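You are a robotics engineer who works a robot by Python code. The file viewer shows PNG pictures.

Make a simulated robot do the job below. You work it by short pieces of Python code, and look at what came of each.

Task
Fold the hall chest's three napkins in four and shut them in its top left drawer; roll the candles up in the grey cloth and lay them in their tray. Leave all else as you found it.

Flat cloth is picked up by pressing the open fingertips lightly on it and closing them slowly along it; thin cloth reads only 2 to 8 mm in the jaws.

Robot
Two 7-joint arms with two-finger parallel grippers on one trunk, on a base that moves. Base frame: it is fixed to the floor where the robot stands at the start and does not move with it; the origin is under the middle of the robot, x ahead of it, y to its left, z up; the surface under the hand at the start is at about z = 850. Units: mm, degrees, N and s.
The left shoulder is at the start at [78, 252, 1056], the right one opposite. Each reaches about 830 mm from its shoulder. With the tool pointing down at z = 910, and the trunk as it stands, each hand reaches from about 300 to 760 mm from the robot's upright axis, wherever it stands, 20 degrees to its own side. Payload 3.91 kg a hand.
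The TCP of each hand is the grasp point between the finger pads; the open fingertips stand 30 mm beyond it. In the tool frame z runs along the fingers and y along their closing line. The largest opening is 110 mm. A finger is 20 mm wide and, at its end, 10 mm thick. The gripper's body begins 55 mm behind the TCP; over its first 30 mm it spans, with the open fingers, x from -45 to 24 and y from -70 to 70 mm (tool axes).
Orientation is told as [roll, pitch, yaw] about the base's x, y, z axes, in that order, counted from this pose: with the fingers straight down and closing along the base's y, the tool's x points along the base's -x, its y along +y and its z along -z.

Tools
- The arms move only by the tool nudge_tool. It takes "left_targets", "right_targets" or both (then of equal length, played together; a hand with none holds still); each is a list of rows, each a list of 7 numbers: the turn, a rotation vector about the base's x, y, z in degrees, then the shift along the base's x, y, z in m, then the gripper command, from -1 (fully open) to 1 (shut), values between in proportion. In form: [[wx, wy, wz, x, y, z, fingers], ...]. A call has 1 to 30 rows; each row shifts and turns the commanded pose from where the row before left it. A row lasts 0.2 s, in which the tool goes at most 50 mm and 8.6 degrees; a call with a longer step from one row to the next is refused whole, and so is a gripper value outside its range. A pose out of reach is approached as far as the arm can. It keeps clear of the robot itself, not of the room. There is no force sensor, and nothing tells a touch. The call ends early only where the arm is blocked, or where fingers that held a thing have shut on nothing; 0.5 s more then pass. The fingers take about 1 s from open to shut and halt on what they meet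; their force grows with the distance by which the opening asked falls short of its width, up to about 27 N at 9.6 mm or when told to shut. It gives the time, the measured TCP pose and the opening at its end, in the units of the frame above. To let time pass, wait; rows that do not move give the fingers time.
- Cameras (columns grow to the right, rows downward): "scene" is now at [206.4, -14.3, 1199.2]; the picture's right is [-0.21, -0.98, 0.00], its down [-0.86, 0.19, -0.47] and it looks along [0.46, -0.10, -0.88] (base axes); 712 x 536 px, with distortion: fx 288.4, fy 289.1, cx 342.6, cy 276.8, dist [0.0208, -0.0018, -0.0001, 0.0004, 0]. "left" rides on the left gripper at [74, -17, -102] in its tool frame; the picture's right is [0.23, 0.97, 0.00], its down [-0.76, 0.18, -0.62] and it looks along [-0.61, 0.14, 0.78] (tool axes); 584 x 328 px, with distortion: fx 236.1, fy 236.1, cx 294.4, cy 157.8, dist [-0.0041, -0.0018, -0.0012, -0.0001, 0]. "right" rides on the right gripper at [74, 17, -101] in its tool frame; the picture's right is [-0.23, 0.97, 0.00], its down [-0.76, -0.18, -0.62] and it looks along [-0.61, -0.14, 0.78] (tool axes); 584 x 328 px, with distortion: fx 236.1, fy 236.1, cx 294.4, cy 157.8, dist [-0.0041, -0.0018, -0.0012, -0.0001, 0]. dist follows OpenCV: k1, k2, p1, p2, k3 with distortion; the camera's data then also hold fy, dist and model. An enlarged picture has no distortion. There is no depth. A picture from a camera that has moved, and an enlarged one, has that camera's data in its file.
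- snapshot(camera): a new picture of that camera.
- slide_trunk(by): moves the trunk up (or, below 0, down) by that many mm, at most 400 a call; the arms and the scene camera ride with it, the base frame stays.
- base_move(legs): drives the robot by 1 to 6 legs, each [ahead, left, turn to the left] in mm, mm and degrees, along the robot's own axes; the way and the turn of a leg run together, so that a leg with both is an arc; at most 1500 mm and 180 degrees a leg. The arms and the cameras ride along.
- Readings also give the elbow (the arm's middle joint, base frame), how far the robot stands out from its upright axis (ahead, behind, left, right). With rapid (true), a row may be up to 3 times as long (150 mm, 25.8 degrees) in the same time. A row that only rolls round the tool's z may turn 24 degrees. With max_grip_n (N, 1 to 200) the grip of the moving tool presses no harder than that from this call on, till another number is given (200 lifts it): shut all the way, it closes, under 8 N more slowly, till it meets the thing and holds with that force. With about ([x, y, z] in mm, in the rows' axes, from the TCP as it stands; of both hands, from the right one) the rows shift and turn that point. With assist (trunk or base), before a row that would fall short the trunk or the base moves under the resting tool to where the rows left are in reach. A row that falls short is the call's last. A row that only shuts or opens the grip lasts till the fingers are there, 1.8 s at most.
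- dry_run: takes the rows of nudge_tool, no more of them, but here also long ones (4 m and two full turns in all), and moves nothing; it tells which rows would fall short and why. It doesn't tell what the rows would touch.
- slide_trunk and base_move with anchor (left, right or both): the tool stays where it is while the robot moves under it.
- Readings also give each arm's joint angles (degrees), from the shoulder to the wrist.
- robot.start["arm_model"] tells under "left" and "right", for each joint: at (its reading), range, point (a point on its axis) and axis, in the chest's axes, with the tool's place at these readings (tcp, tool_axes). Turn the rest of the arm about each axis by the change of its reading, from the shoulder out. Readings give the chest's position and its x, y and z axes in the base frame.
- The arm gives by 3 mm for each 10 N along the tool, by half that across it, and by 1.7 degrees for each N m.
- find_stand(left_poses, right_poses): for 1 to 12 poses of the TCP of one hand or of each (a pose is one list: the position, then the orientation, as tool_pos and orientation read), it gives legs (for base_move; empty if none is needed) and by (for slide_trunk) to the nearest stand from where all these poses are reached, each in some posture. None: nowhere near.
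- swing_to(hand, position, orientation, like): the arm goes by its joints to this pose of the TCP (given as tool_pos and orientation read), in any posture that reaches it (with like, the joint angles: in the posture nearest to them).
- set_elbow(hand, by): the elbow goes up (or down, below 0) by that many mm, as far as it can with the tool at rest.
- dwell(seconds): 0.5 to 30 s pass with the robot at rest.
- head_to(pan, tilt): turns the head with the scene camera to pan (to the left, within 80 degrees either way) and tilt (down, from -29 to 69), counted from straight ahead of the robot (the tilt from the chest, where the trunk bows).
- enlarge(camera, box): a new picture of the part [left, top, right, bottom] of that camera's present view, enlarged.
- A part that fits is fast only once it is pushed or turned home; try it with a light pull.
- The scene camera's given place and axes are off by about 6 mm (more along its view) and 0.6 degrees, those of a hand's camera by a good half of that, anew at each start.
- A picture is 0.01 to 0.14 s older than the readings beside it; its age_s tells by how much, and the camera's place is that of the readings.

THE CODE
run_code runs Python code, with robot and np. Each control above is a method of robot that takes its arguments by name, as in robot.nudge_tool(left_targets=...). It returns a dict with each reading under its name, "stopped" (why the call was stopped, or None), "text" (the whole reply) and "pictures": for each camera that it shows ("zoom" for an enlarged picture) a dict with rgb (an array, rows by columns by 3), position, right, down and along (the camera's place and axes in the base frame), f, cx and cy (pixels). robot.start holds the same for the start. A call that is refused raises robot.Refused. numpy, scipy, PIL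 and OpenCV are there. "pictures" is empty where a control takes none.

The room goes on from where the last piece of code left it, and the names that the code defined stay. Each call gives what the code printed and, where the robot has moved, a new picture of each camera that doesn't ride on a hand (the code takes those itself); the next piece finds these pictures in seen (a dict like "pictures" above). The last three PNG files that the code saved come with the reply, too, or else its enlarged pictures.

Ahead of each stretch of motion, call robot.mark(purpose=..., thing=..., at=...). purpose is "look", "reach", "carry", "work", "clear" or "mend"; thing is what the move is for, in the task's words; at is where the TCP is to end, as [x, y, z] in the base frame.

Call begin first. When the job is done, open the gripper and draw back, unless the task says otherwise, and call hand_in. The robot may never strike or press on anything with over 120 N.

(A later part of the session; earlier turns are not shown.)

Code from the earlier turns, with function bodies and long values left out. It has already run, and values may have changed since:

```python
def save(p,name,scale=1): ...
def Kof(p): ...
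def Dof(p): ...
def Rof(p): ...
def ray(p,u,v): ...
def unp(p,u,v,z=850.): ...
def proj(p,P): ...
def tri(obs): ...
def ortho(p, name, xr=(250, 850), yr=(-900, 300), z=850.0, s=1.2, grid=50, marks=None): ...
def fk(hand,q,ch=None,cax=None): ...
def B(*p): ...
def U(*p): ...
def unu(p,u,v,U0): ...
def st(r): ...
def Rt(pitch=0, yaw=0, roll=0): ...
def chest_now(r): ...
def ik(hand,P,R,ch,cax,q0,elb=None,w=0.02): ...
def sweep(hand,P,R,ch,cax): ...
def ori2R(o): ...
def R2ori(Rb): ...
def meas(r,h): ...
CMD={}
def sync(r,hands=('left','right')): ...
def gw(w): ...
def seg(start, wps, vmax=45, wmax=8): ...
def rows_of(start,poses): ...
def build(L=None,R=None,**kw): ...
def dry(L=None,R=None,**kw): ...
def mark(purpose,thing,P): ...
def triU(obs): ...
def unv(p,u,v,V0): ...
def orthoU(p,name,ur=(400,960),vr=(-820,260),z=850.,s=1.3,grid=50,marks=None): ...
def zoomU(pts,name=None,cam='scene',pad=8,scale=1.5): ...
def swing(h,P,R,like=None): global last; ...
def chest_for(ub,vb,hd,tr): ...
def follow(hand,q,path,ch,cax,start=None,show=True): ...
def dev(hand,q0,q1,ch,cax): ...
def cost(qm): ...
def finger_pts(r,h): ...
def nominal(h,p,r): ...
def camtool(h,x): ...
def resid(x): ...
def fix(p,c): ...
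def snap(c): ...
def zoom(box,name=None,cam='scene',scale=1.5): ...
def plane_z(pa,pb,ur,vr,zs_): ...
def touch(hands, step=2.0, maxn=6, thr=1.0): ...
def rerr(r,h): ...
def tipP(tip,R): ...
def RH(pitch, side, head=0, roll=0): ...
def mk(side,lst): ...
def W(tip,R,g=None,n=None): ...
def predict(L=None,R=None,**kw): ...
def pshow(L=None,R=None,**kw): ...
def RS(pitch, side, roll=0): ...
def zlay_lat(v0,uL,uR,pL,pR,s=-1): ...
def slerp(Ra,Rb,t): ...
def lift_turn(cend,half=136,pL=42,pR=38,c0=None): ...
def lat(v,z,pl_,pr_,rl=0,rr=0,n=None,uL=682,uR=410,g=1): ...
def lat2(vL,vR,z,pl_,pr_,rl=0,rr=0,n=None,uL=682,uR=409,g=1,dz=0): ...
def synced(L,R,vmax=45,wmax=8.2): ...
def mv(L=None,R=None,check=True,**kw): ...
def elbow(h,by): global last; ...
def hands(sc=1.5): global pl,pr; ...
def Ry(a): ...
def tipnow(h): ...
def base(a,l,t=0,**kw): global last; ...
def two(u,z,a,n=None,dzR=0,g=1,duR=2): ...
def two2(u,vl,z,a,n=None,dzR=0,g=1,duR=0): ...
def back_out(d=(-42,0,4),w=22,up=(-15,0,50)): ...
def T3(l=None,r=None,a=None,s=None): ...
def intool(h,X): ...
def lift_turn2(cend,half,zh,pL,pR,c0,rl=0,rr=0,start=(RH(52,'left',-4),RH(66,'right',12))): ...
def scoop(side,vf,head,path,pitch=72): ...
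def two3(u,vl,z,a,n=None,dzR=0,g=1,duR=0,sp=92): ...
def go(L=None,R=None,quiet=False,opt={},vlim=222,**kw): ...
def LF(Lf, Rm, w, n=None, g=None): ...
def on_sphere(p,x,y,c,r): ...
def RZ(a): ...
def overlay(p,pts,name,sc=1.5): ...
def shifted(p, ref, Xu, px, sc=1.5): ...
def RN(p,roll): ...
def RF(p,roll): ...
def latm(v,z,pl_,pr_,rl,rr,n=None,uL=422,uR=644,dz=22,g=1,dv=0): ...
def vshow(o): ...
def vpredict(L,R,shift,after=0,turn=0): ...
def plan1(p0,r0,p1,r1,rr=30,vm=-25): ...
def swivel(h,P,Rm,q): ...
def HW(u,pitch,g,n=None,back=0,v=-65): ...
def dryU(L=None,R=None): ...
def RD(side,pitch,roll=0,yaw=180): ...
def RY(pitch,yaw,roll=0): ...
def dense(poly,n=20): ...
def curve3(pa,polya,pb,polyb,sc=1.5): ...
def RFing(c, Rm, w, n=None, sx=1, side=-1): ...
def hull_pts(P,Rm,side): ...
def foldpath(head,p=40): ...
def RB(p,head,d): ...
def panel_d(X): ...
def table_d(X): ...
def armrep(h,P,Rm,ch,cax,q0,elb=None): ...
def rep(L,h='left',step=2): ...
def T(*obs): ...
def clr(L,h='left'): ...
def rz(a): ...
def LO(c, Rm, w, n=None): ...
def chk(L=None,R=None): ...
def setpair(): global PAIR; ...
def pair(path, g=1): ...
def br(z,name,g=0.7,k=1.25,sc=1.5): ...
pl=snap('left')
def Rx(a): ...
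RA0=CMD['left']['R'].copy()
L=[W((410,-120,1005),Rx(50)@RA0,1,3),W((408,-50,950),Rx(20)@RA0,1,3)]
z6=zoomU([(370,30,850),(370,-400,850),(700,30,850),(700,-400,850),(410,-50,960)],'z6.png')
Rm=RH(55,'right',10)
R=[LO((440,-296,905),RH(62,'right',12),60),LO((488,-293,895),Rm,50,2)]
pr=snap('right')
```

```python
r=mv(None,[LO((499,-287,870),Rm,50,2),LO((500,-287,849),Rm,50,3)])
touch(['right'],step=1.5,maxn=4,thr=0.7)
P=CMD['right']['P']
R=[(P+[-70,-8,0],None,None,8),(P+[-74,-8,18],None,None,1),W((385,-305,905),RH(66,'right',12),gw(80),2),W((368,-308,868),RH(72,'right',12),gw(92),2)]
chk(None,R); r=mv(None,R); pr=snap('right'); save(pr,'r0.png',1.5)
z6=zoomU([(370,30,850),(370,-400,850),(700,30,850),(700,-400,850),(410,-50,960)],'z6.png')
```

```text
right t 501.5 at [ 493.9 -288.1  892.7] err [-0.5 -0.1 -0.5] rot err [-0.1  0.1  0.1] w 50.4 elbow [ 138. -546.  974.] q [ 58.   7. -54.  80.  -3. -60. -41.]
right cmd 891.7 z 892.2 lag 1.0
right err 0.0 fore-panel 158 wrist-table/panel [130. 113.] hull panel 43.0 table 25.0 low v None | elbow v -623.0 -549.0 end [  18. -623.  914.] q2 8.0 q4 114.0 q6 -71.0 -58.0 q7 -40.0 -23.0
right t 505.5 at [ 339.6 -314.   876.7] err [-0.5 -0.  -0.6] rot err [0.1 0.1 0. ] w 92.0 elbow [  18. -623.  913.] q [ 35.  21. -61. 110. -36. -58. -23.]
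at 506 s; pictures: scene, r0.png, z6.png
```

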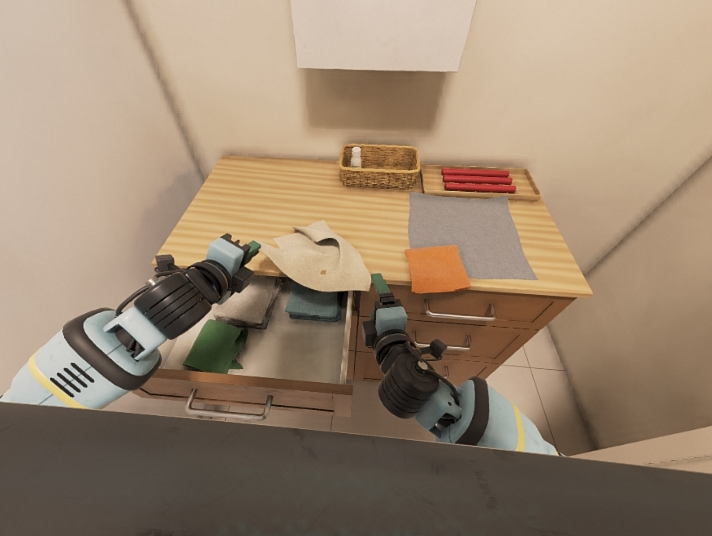

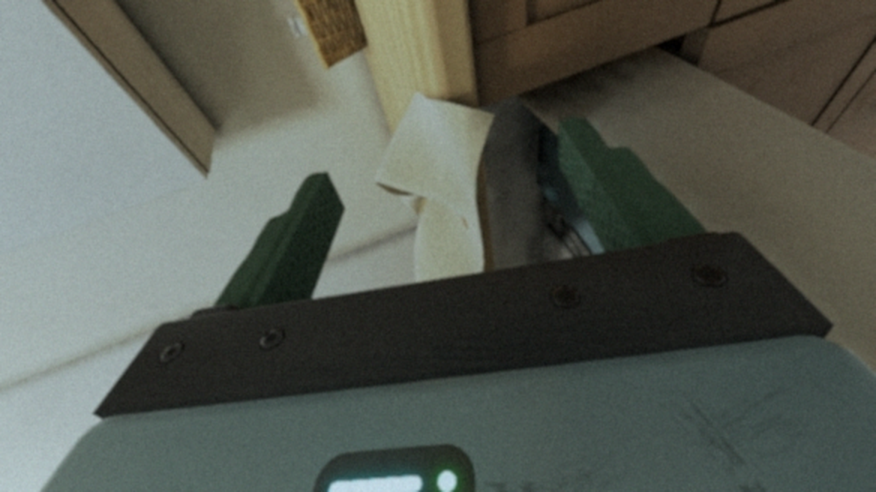

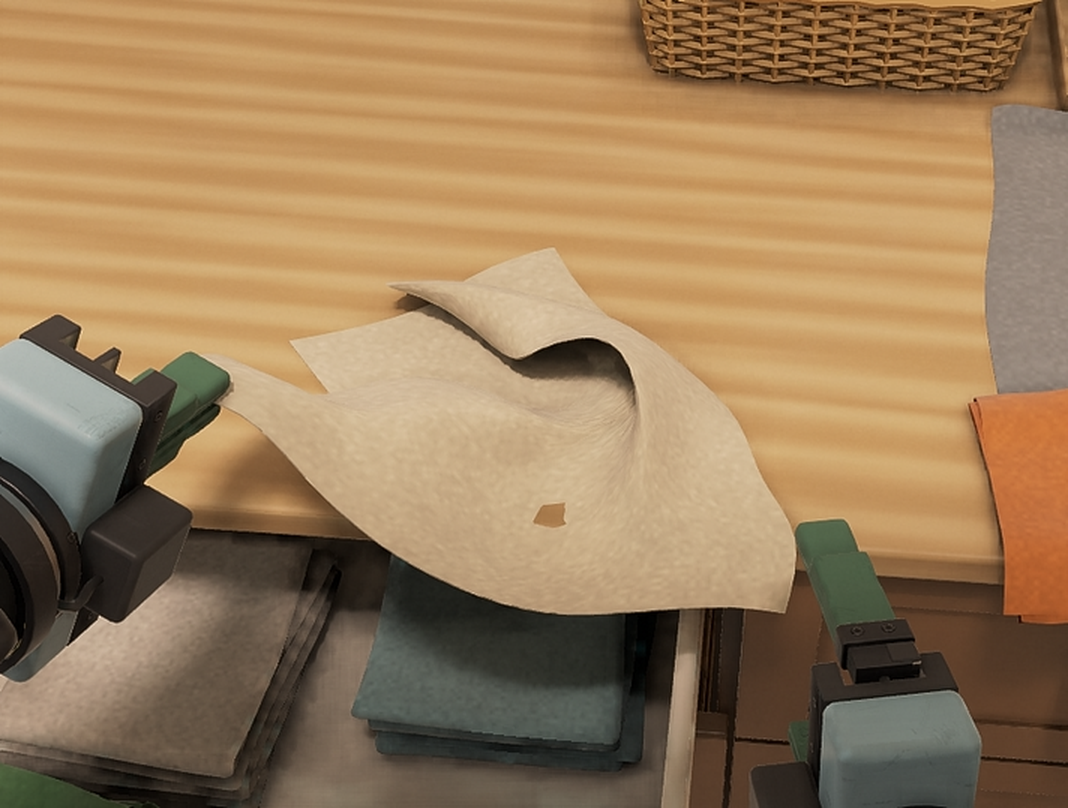

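```python
print(T((z6,783,613),(pr,494,114)))
R=scoop('right',-283,10,[(395,845,96,2),(436,843,92,2),(431,849,76,1),(421,851,64,1),(413,855,48,2),(413,854,24,2),(415,853,0,2),(415,853,0,2)])
chk(None,R); mark('mend','beige napkin',R[-1][0]); r=mv(None,R); pr=snap('right'); save(pr,'r0.png',1.5)
z6=zoomU([(370,30,850),(370,-400,850),(700,30,850),(700,-400,850),(410,-50,960)],'z6.png')
```

```text
(array([ 411.1, -295.5,  824.6]), array([0.8, 0.8]))
right err 0.0 fore-panel 114 wrist-table/panel [150.  88.] hull panel 40.0 table 81.0 low v None | elbow v -605.0 -570.0 end [  46. -581.  915.] q2 12.0 q4 105.0 q6 -57.0 -52.0 q7 -22.0 -20.0
right t 509.1 at [ 386.4 -287.7  861.1] err [-0.5 -0.7 -1.2] rot err [0.1 0.  0.2] w 1.8 elbow [  45. -581.  916.] q [ 40.  14. -60.  96. -37. -55. -21.]
at 509 s; pictures: scene, r0.png, z6.png
```

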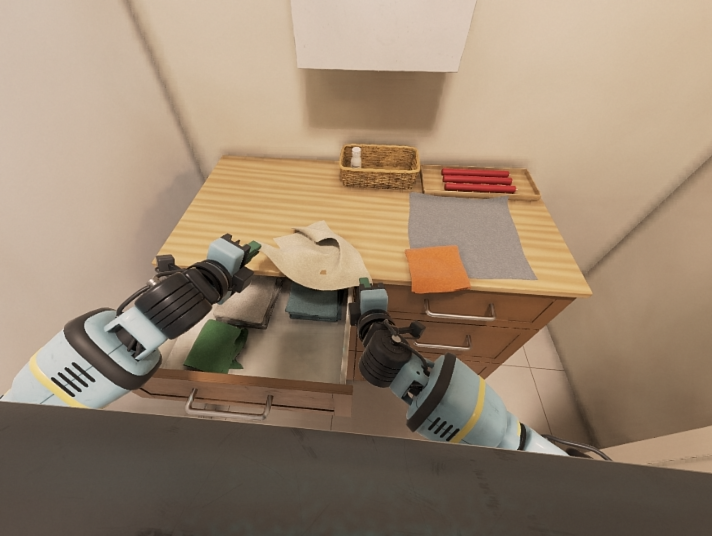

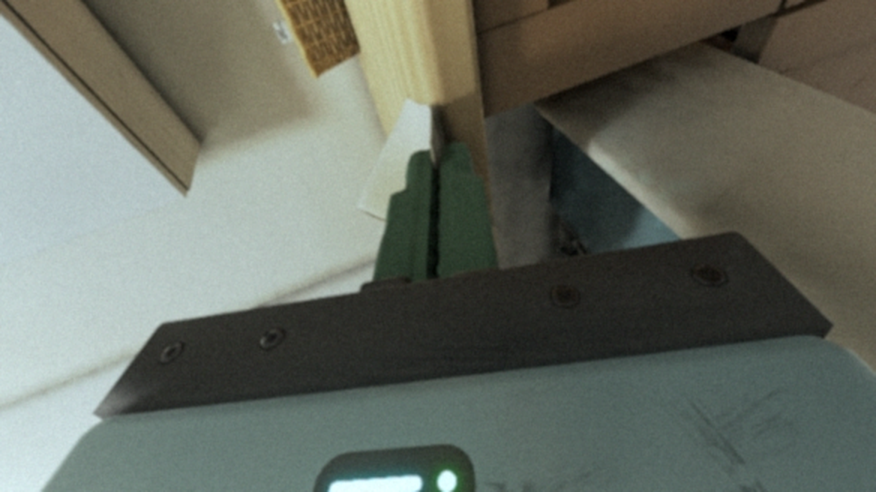

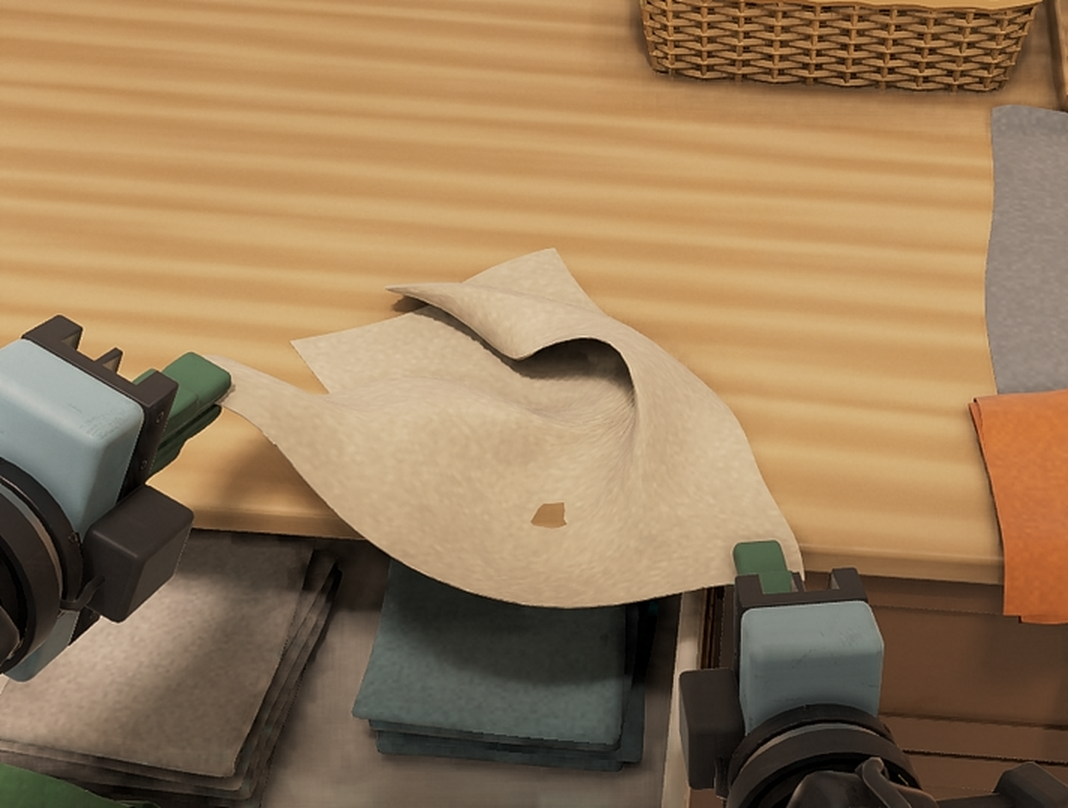

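```python
RB0=CMD['right']['R'].copy()
PAIR=dict(RL=RA0,RR=RB0,vl=-52.,d=np.array([0,-268.,0]))
seq=[(410,980,8,0,4),(400,1070,16,0,3),(345,1085,20,0,3)]
L,R=pair(seq); chk(L,R); print(dryU(L,R))
```

```text
left err 0.0 fore-panel 201 wrist-table/panel [240. 209.] hull panel 131.0 table 138.0 low v None | elbow v 200.0 233.0 end [  42.  233. 1051.] q2 45.0 q4 140.0 q6 -81.0 -52.0 q7 -61.0 -48.0
right err 0.0 fore-panel 156 wrist-table/panel [188. 137.] hull panel 76.0 table 110.0 low v None | elbow v -611.0 -565.0 end [ 154. -565.  993.] q2 10.0 q4 131.0 q6 -112.0 -60.0 q7 -45.0 -27.0
every row is in reach
at 509 s; pictures: scene
```

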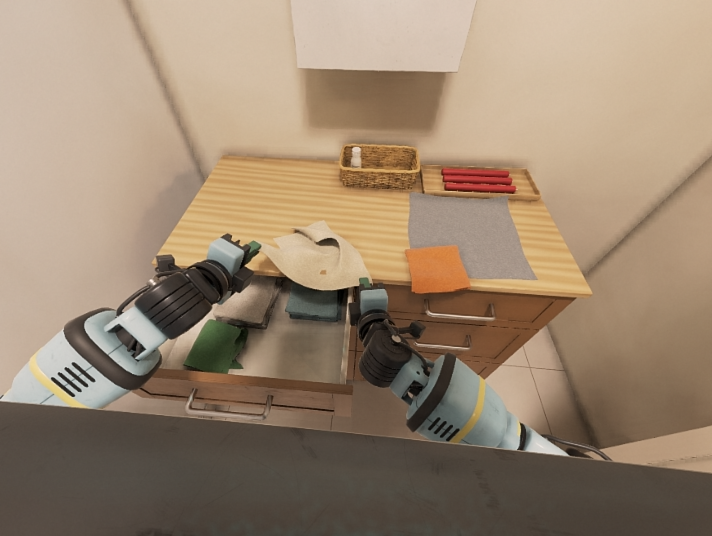

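```python
elbow('left',-30)
seq=[(410,980,6,-6,4),(400,1070,12,-10,3),(350,1085,14,-10,3)]
L,R=pair(seq); chk(L,R); mark('mend','beige napkin',L[-1][0]); r=mv(L,R); robot.dwell(seconds=0.8); hands()
z6=zoomU([(330,30,750),(330,-400,750),(420,0,1090),(420,-360,1090)],'z6.png')
```

```text
left elbow [-25. 169. 951.] q [ 26.  38. -25. 124.   5. -52. -74.] None
left err 1.3 fore-panel 189 wrist-table/panel [239. 207.] hull panel 130.0 table 137.0 low v None | elbow v 133.0 186.0 end [ 42. 133. 953.] q2 29.0 q4 141.0 q6 -91.0 -53.0 q7 -72.0 -58.0
right err 0.0 fore-panel 156 wrist-table/panel [188. 136.] hull panel 76.0 table 110.0 low v None | elbow v -618.0 -584.0 end [ 142. -584.  983.] q2 13.0 q4 134.0 q6 -106.0 -60.0 q7 -44.0 -26.0
left t 512.5 at [ 326.3  -53.2 1100.6] err [ 0.4 -0.   0. ] rot err [ 0.  -0.2  0.1] w 1.8 elbow [ 37. 188. 994.] q [ 42.  41. -15. 141.  36. -84. -57.]
right t 512.5 at [ 324.5 -335.2 1100. ] err [-0.4 -0.2 -0.8] rot err [-0.   0.  -0.1] w 1.8 elbow [ 141. -584.  983.] q [  59.   13.  -47.  134.    3. -106.  -43.]
at 516 s; pictures: scene, l0.png, r0.png, z6.png
```

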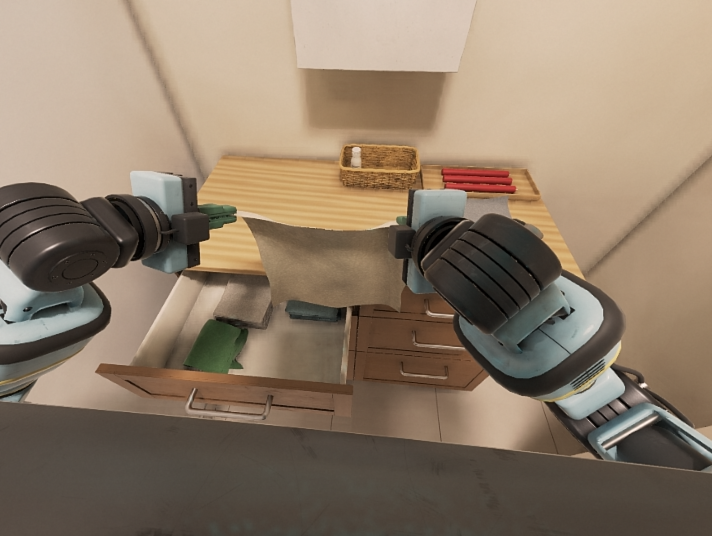

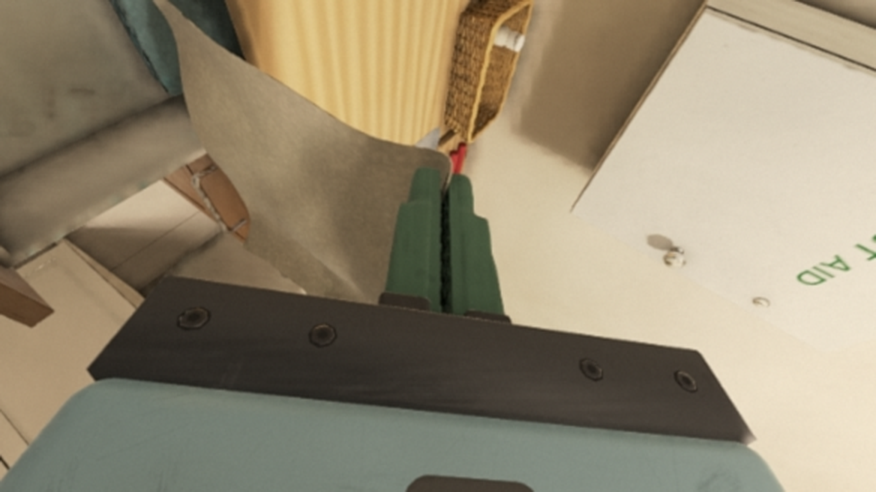

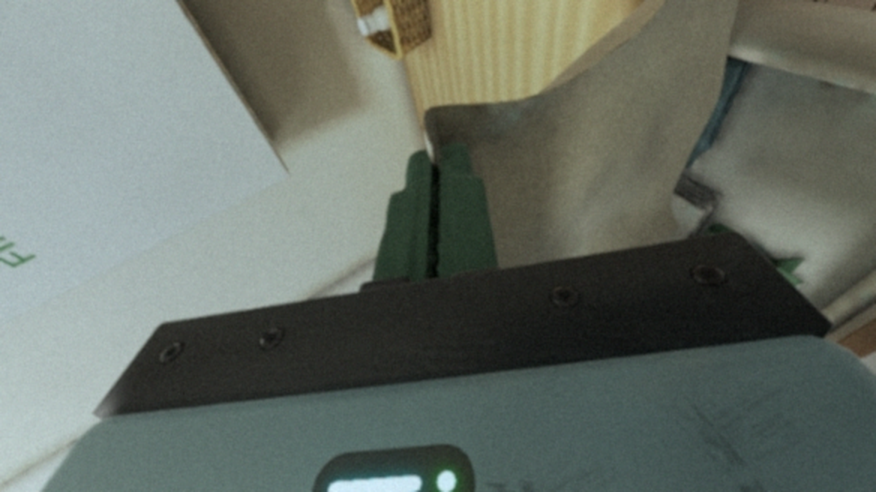

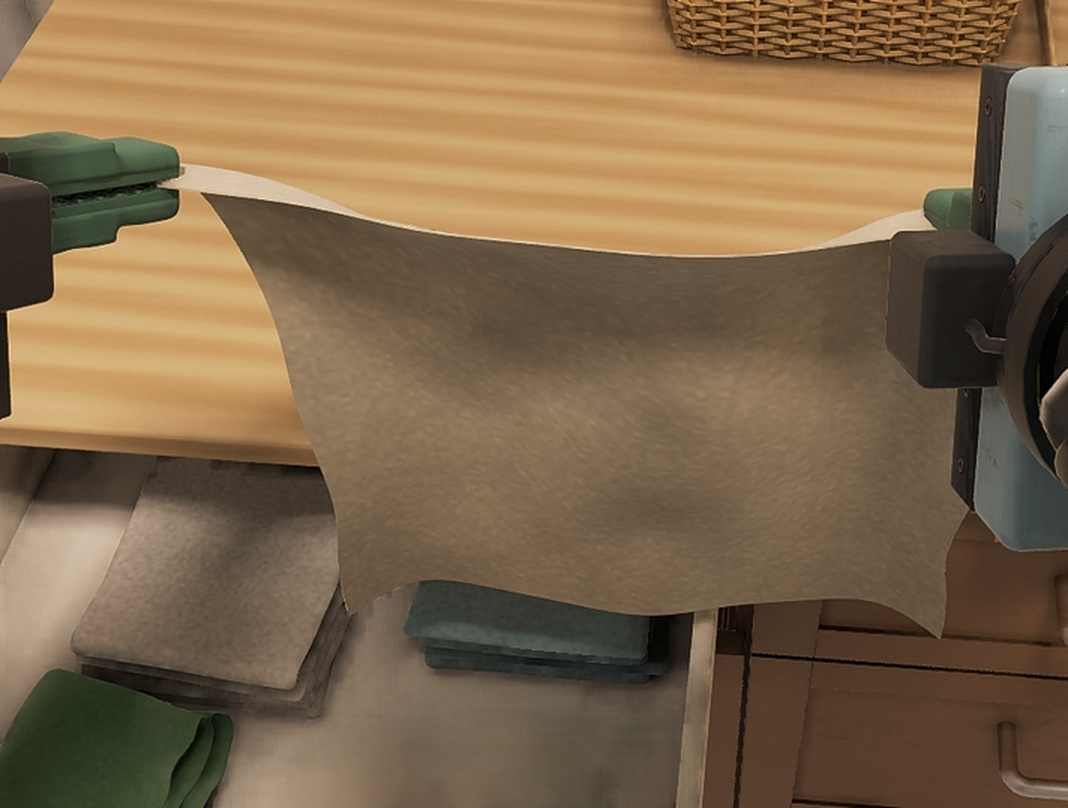

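```python
PAIR['d']=np.array([0,-277.,0])
seq=[(362,1075,14,-6,2),(440,1005,14,-6,3),(500,965,11,-6,3),(535,950,9,-6,2)]
L,R=pair(seq); chk(L,R); mark('work','beige napkin',L[-1][0]); r=mv(L,R); robot.dwell(seconds=0.5); hands()
z6=zoomU([(350,0,830),(350,-400,830),(580,-20,960),(580,-360,960)],'z6.png')
```

```text
left err 0.0 fore-panel 164 wrist-table/panel [177. 269.] hull panel 204.0 table 73.0 low v None | elbow v 124.0 188.0 end [ 75. 124. 968.] q2 29.0 q4 140.0 q6 -82.0 -47.0 q7 -77.0 -58.0
right err 0.0 fore-panel 268 wrist-table/panel [179. 281.] hull panel 211.0 table 75.0 low v None | elbow v -606.0 -588.0 end [ 134. -588.  977.] q2 14.0 q4 133.0 q6 -104.0 -59.0 q7 -44.0 -44.0
left t 518.0 at [510.6 -49.8 964. ] err [ 0.9 -0.6  0.6] rot err [ 0.2  0.2 -0.1] w 1.8 elbow [ 77. 125. 970.] q [ 47.  29. -26.  95.  30. -47. -77.]
right t 518.0 at [ 509.3 -340.3  963. ] err [ 0.6 -0.4 -0.6] rot err [0.1 0.1 0.1] w 1.8 elbow [ 134. -588.  977.] q [ 57.  14. -48.  91.  -2. -58. -44.]
at 519 s; pictures: scene, l0.png, r0.png, z6.png
```

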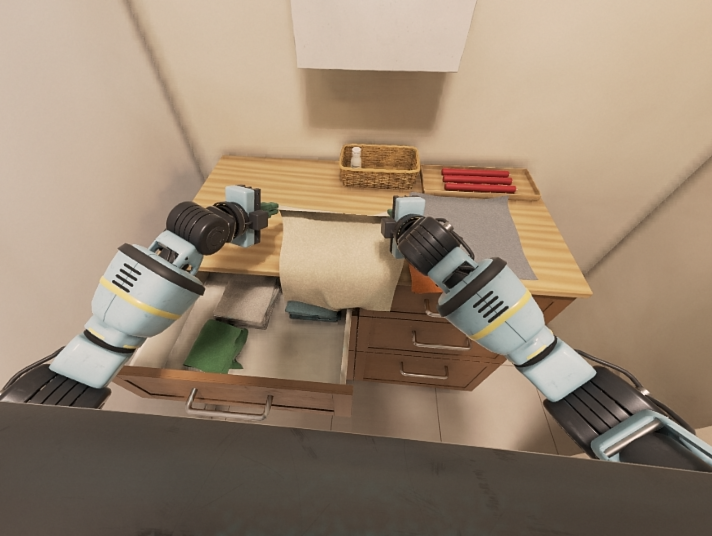

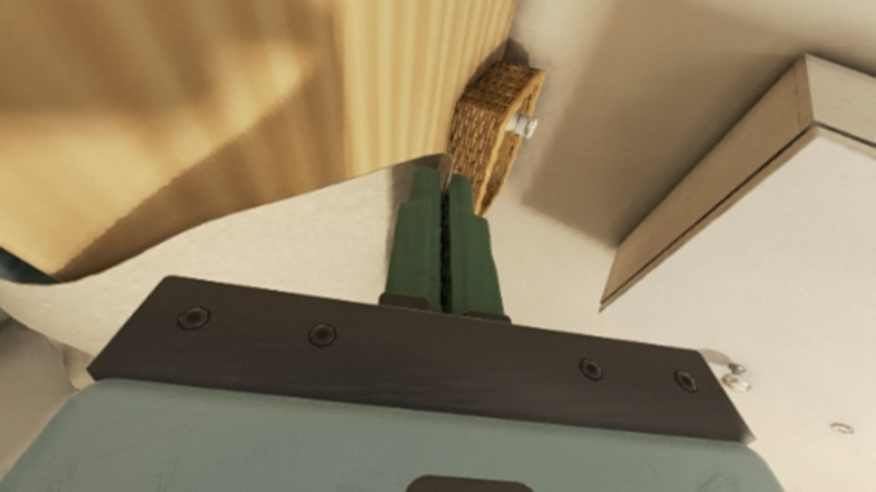

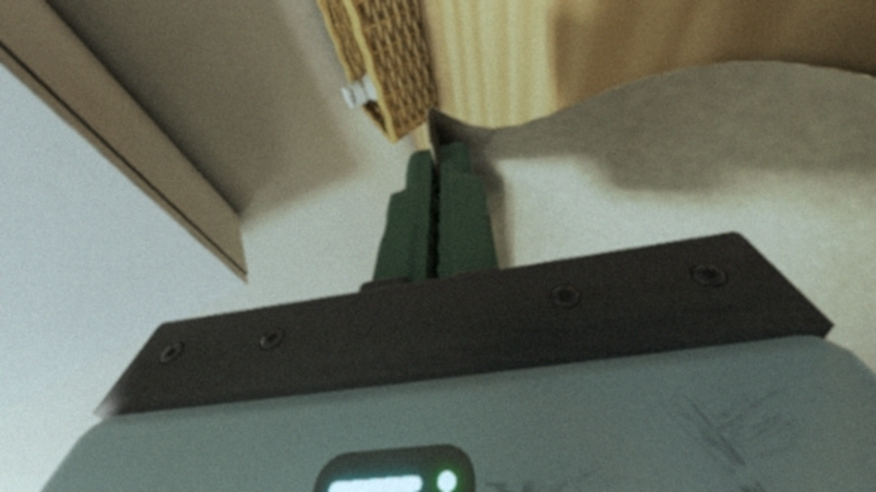

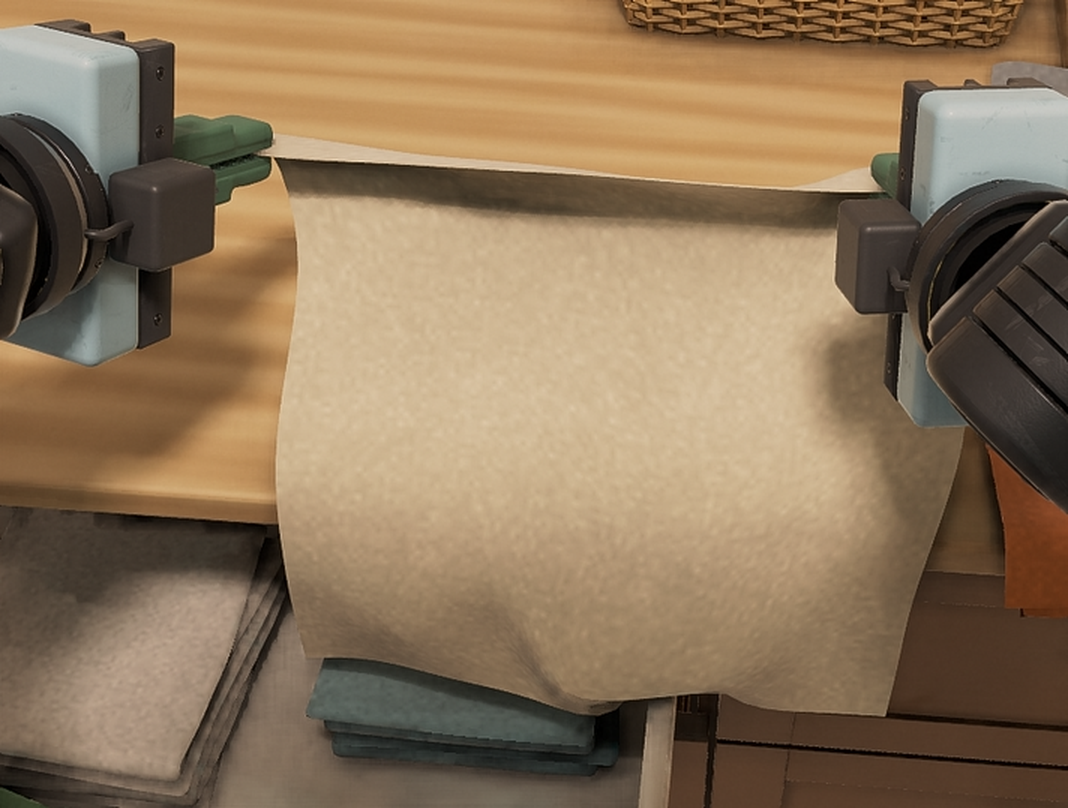

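```python
seq=[(575,945,9,-6,2),(605,945,9,-6,2)]
L,R=pair(seq); chk(L,R); r=mv(L,R); robot.dwell(seconds=0.5)
z6=zoomU([(370,0,830),(370,-400,830),(620,-20,960),(620,-360,960)],'z6.png')
orthoU(z6,'o.png',(360,660),(-400,0),849.,2.4,50)
```

```text
left err 0.0 fore-panel 165 wrist-table/panel [170. 278.] hull panel 237.0 table 68.0 low v None | elbow v 96.0 118.0 end [128.  96. 996.] q2 24.0 q4 90.0 q6 -45.0 -40.0 q7 -85.0 -79.0
right err 0.0 fore-panel 273 wrist-table/panel [171. 290.] hull panel 243.0 table 70.0 low v None | elbow v -580.0 -557.0 end [ 168. -557. 1009.] q2 9.0 q4 86.0 q6 -56.0 -48.0 q7 -47.0 -44.0
left t 520.2 at [581.  -49.9 958.4] err [ 1.3 -0.8 -0. ] rot err [0.1 0.2 0.1] w 1.8 elbow [129.  94. 996.] q [ 58.  23. -30.  75.  35. -40. -85.]
right t 520.2 at [ 578.7 -340.3  958.1] err [ 0.  -0.3 -0.5] rot err [0.2 0.2 0.1] w 1.8 elbow [ 168. -558. 1009.] q [ 66.   9. -48.  71.   2. -48. -47.]
at 521 s; pictures: scene, z6.png, o.png
```

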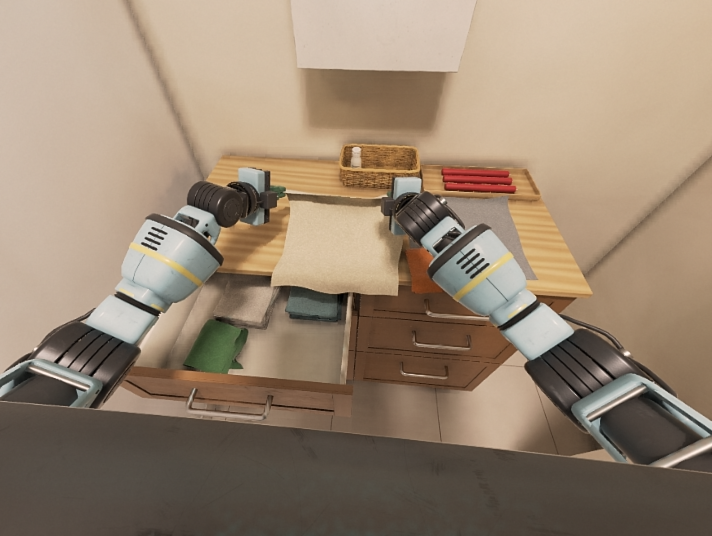

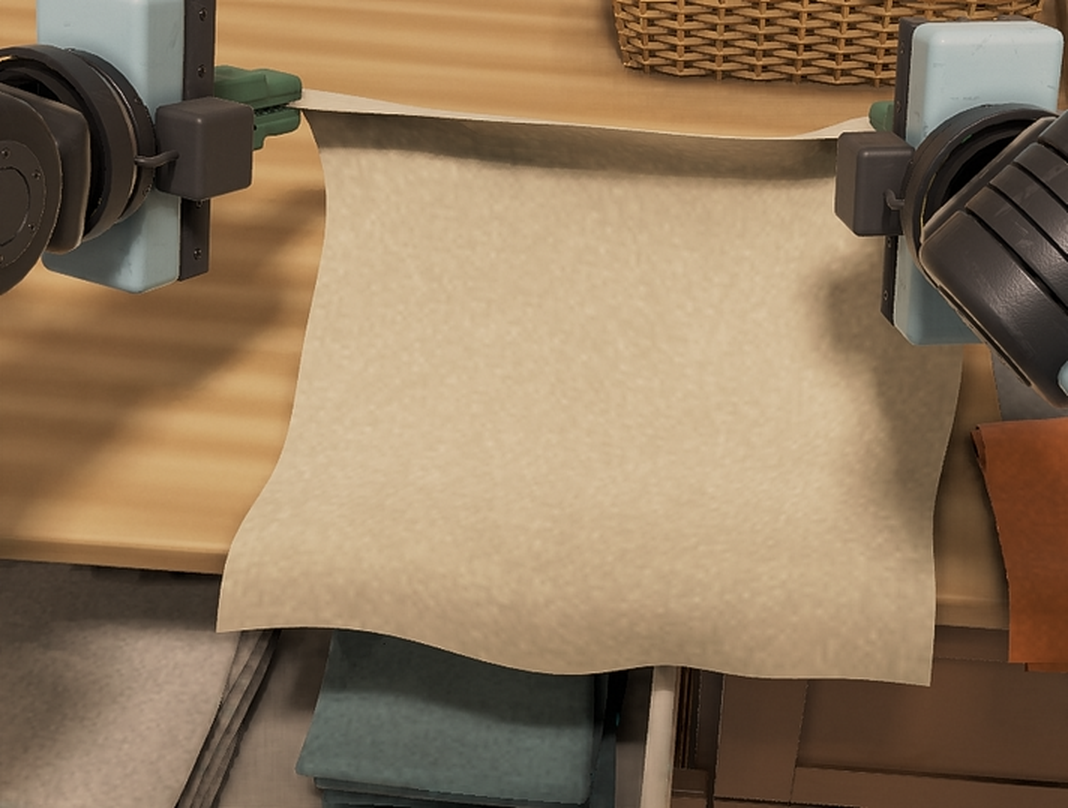

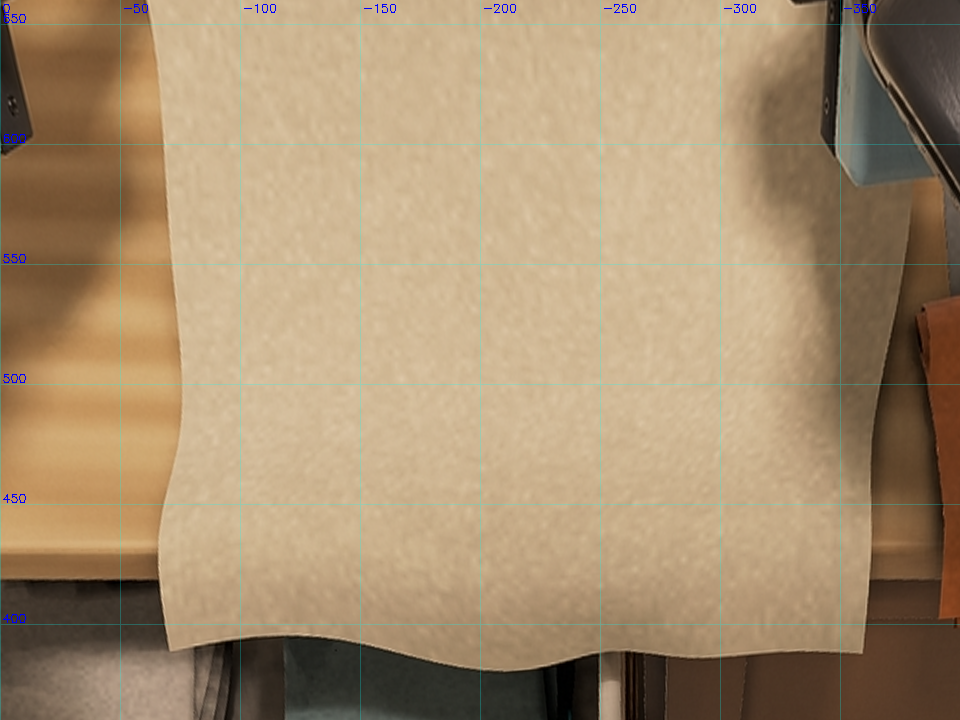

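```python
seq=[(632,948,9,-6,2),(590,975,8,-10,2),(520,965,6,-16,3),(460,925,3,-20,3),(432,885,1,-21,2)]
L,R=pair(seq); chk(L,R); print(dryU(L,R)); r=mv(L,R); robot.dwell(seconds=0.5); hands()
z6=zoomU([(370,0,830),(370,-420,830),(620,-20,860),(620,-400,860)],'z6.png')
```

```text
left err 0.0 fore-panel 121 wrist-table/panel [167. 136.] hull panel 92.0 table 66.0 low v None | elbow v 82.0 125.0 end [-44. 118. 917.] q2 21.0 q4 110.0 q6 -47.0 -33.0 q7 -90.0 -73.0
right err 0.0 fore-panel 190 wrist-table/panel [172. 169.] hull panel 115.0 table 70.0 low v None | elbow v -624.0 -542.0 end [  33. -624.  920.] q2 6.0 q4 106.0 q6 -60.0 -43.0 q7 -48.0 -32.0
every row is in reach
left t 524.3 at [405.4 -64.5 895.9] err [ 0.4 -0.3  1.2] rot err [-0.2 -0.2 -0. ] w 1.8 elbow [-43. 122. 920.] q [ 22.  28. -22. 110.  11. -32. -71.]
right t 524.3 at [ 402.9 -354.9  894.6] err [-1.2  0.1 -0.2] rot err [-0.1  0.1  0.1] w 1.8 elbow [  34. -626.  921.] q [ 37.  21. -50. 106. -26. -53. -32.]
at 525 s; pictures: scene, l0.png, r0.png, z6.png
```

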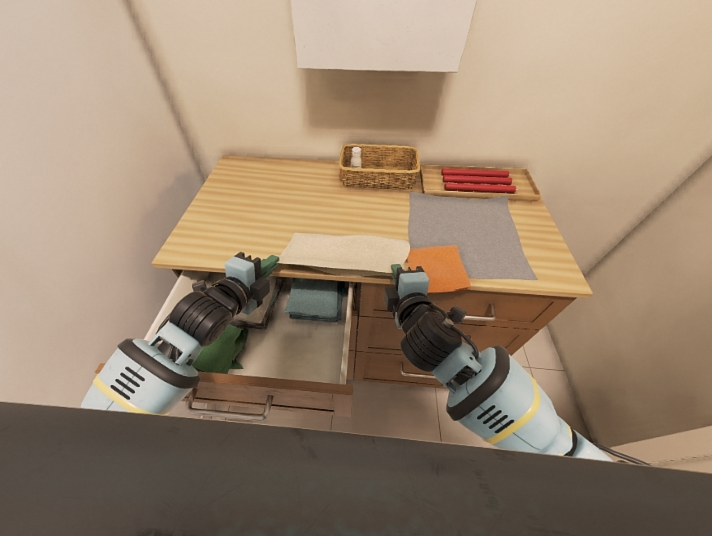

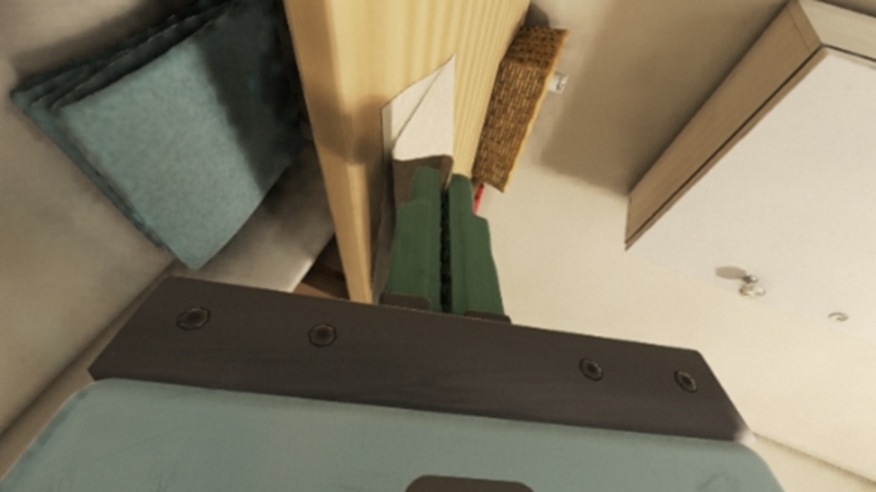

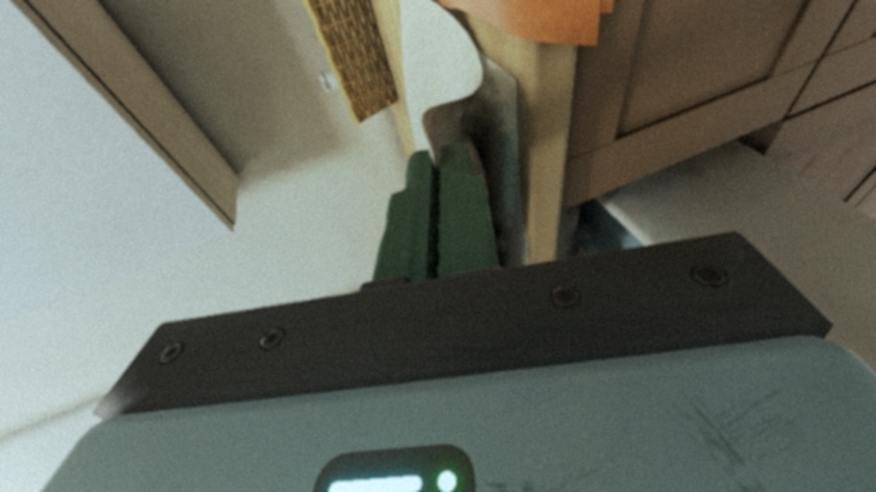

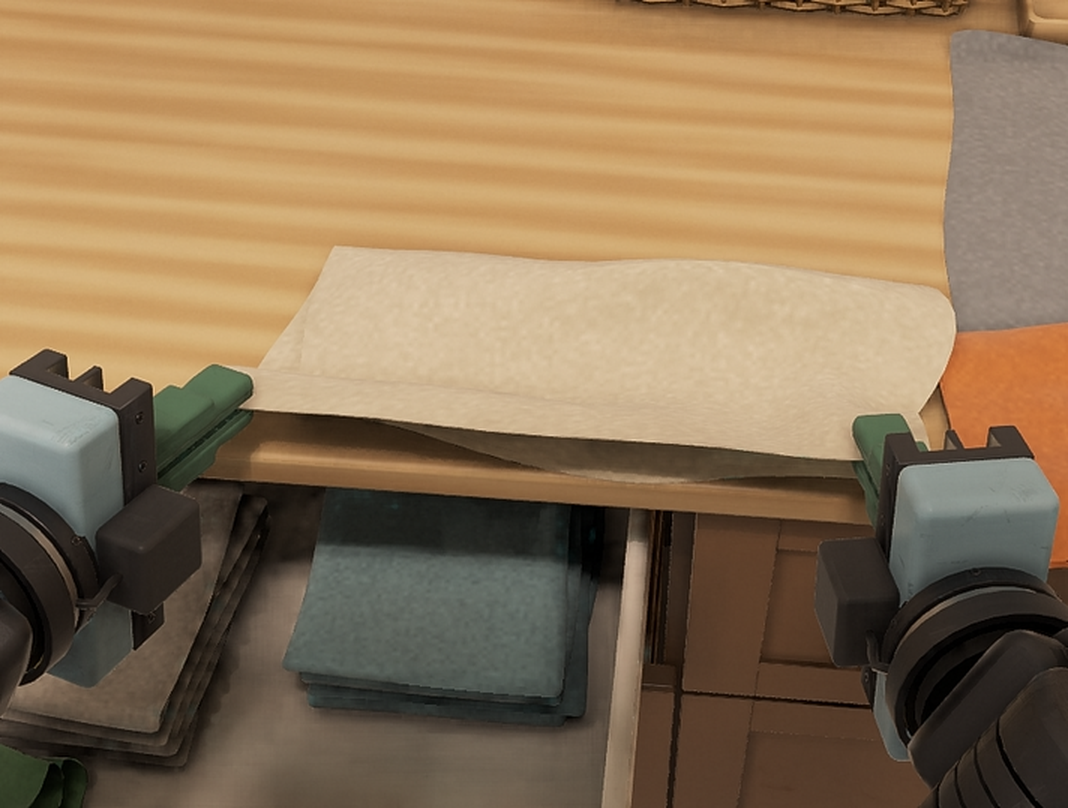

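```python
print('left foot corner',U(unp(pl,381/1.5,108/1.5,849.5)).round(),'edge',[U(unp(pl,x/1.5,y/1.5,849.5)).round() for x,y in [(382,180),(375,250),(372,295)]],'crease',U(unp(pl,454/1.5,55/1.5,853)).round())
print('right foot corner',U(unp(pr,518/1.5,80/1.5,849.5)).round(),[U(unp(pr,x/1.5,y/1.5,849.5)).round() for x,y in [(485,55),(522,170),(526,250)]])
print('scene',[U(unp(z6,x/1.5,y/1.5,850)).round() for x,y in [(260,367),(334,247),(400,425),(520,465),(630,482),(850,477),(945,292)]])
zl5=zoom((220,20,340,130),'zl5.png','left'); zr5=zoom((250,0,370,120),None,'right'); br(zr5,'zr5.png',0.8,1.15)
```

```text
left foot corner [450. -59. 850.] edge [array([ 450., -103.,  850.]), array([ 438., -156.,  850.]), array([ 430., -207.,  850.])] crease [537. -76. 853.]
right foot corner [ 431. -375.  850.] [array([ 459., -376.,  850.]), array([ 428., -336.,  850.]), array([ 424., -284.,  850.])]
scene [array([484., -73., 850.]), array([566., -92., 850.]), array([ 455., -143.,  850.]), array([ 437., -200.,  850.]), array([ 432., -249.,  850.]), array([ 443., -344.,  850.]), array([ 562., -392.,  850.])]
at 525 s; pictures: zl5.png, zr5.png
```

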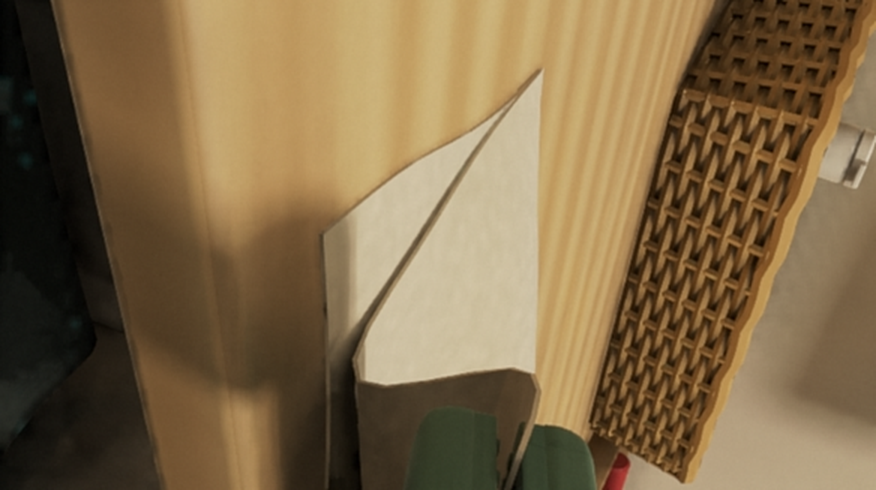

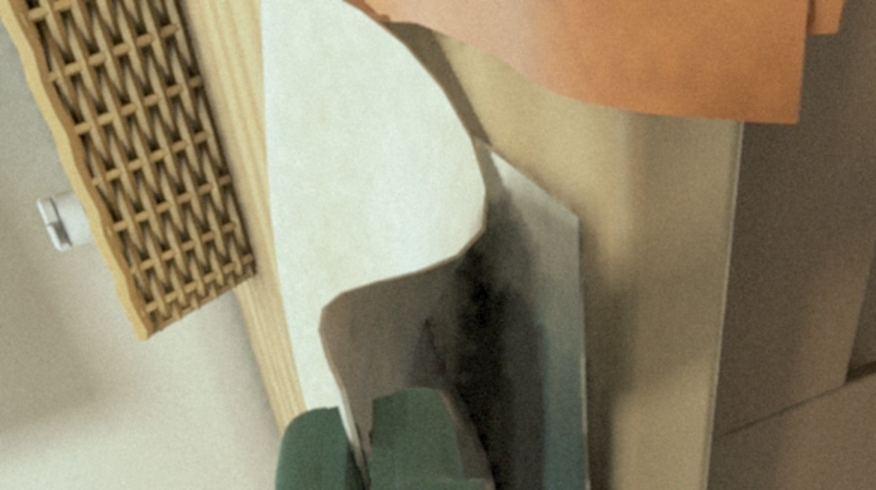

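```python
PAIR['d']=np.array([-16,-276.5,0])
seq=[(500,955,6,-22,3),(560,985,9,-22,2),(615,968,9,-22,2),(606,982,9,-23,1),(565,950,8,-24,2),(530,920,6,-24,2),(500,892,4,-24,2)]
L,R=pair(seq); chk(L,R); print(dryU(L,R)); r=mv(L,R); robot.dwell(seconds=0.5); hands()
z6=zoomU([(400,0,830),(400,-420,830),(640,-20,860),(640,-400,860)],'z6.png')
```

```text
left err 0.0 fore-panel 127 wrist-table/panel [126. 171.] hull panel 124.0 table 20.0 low v None | elbow v 82.0 128.0 end [ 24. 106. 931.] q2 21.0 q4 109.0 q6 -51.0 -35.0 q7 -84.0 -71.0
right err 0.0 fore-panel 209 wrist-table/panel [140. 198.] hull panel 138.0 table 36.0 low v None | elbow v -624.0 -573.0 end [  70. -608.  934.] q2 11.0 q4 106.0 q6 -62.0 -51.0 q7 -49.0 -35.0
every row is in reach
left t 528.0 at [474.  -68.  904.3] err [ 0.4 -0.8  1.2] rot err [-0.1 -0.2 -0. ] w 1.8 elbow [ 26. 111. 934.] q [ 36.  26. -26.  97.  18. -35. -75.]
right t 528.0 at [ 455.5 -357.7  903.9] err [-1.2 -0.2 -0.4] rot err [ 0.1 -0.1  0.1] w 1.8 elbow [  71. -611.  936.] q [ 44.  18. -48.  98. -16. -51. -37.]
at 529 s; pictures: scene, l0.png, r0.png, z6.png
```

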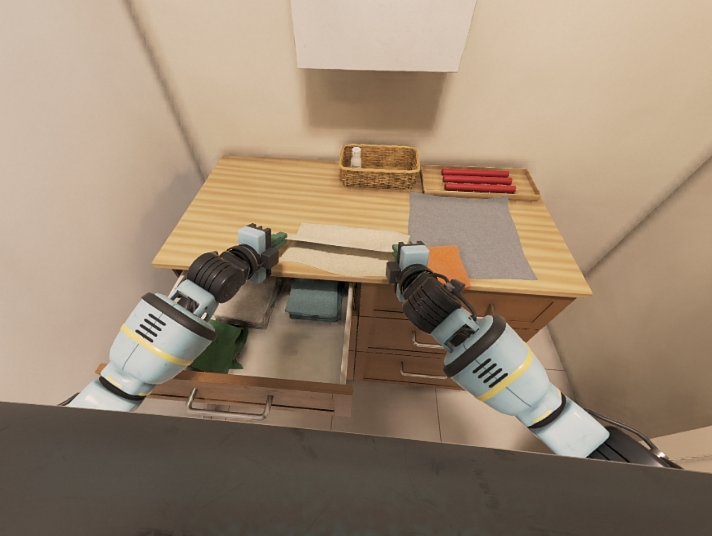

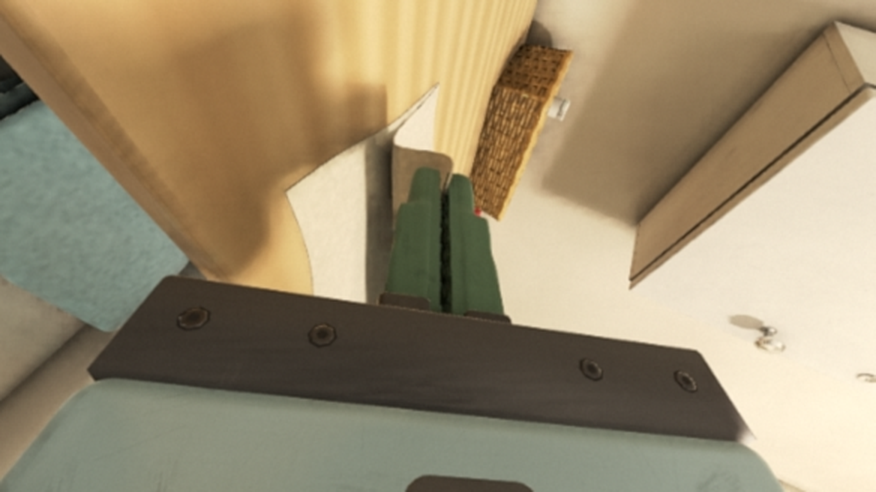

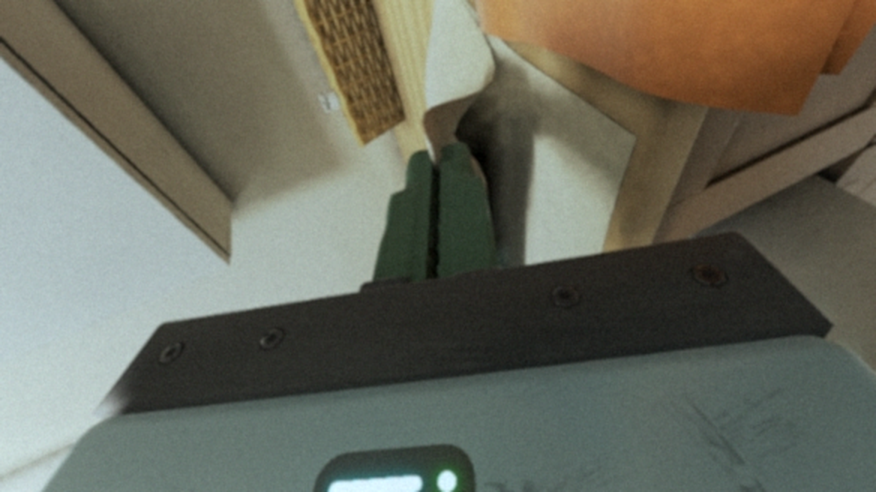

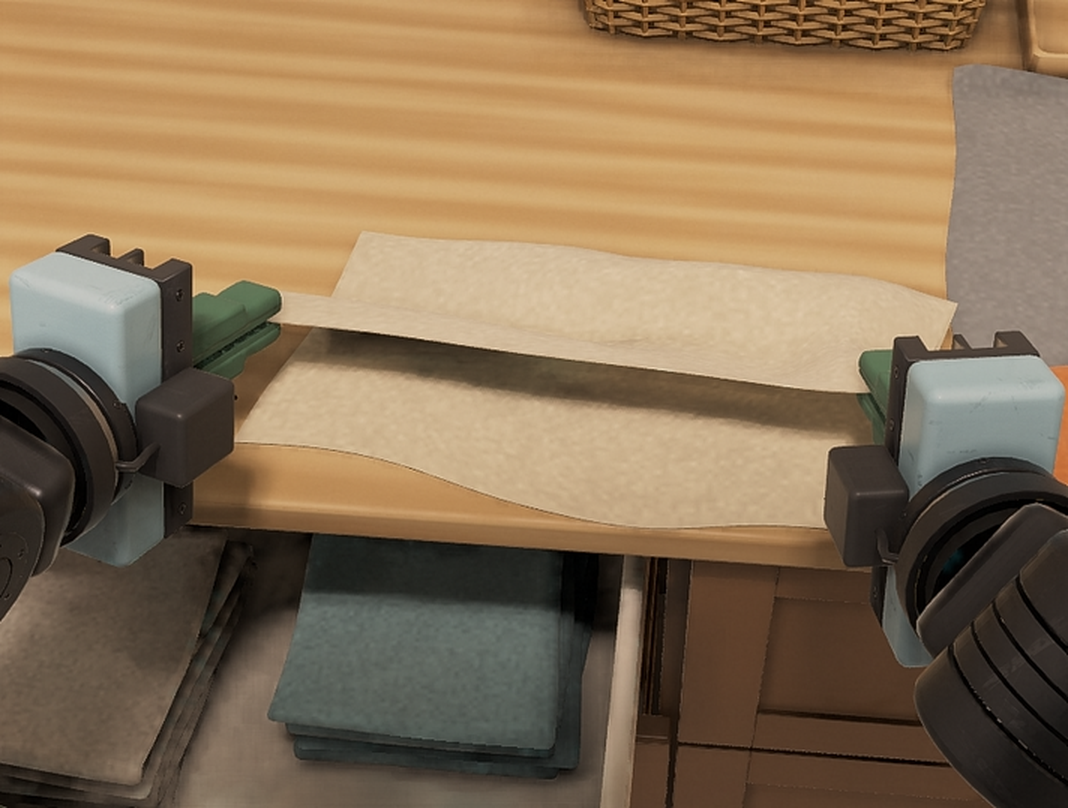

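```python
print('left corner',U(unp(pl,286/1.5,190/1.5,849.5)).round(),'crease',U(unp(pl,438/1.5,83/1.5,851)).round())
print('right corner',U(unp(pr,636/1.5,136/1.5,849.5)).round())
print('scene',[U(unp(z6,x/1.5,y/1.5,850)).round() for x,y in [(236,443),(362,232),(620,255),(958,303),(400,463),(630,527),(820,527)]])
print(tipnow('left'),tipnow('right'))
```

```text
left corner [462. -64. 850.] crease [591. -92. 851.]
right corner [ 433. -377.  850.]
scene [array([465., -73., 850.]), array([ 607., -105.,  850.]), array([ 602., -234.,  850.]), array([ 583., -398.,  850.]), array([ 460., -148.,  850.]), array([ 433., -251.,  850.]), array([ 440., -332.,  850.])]
[500. -76. 892.] [ 484.0389752  -352.5         893.11610358]
at 529 s; pictures: none, as the robot has not moved
```

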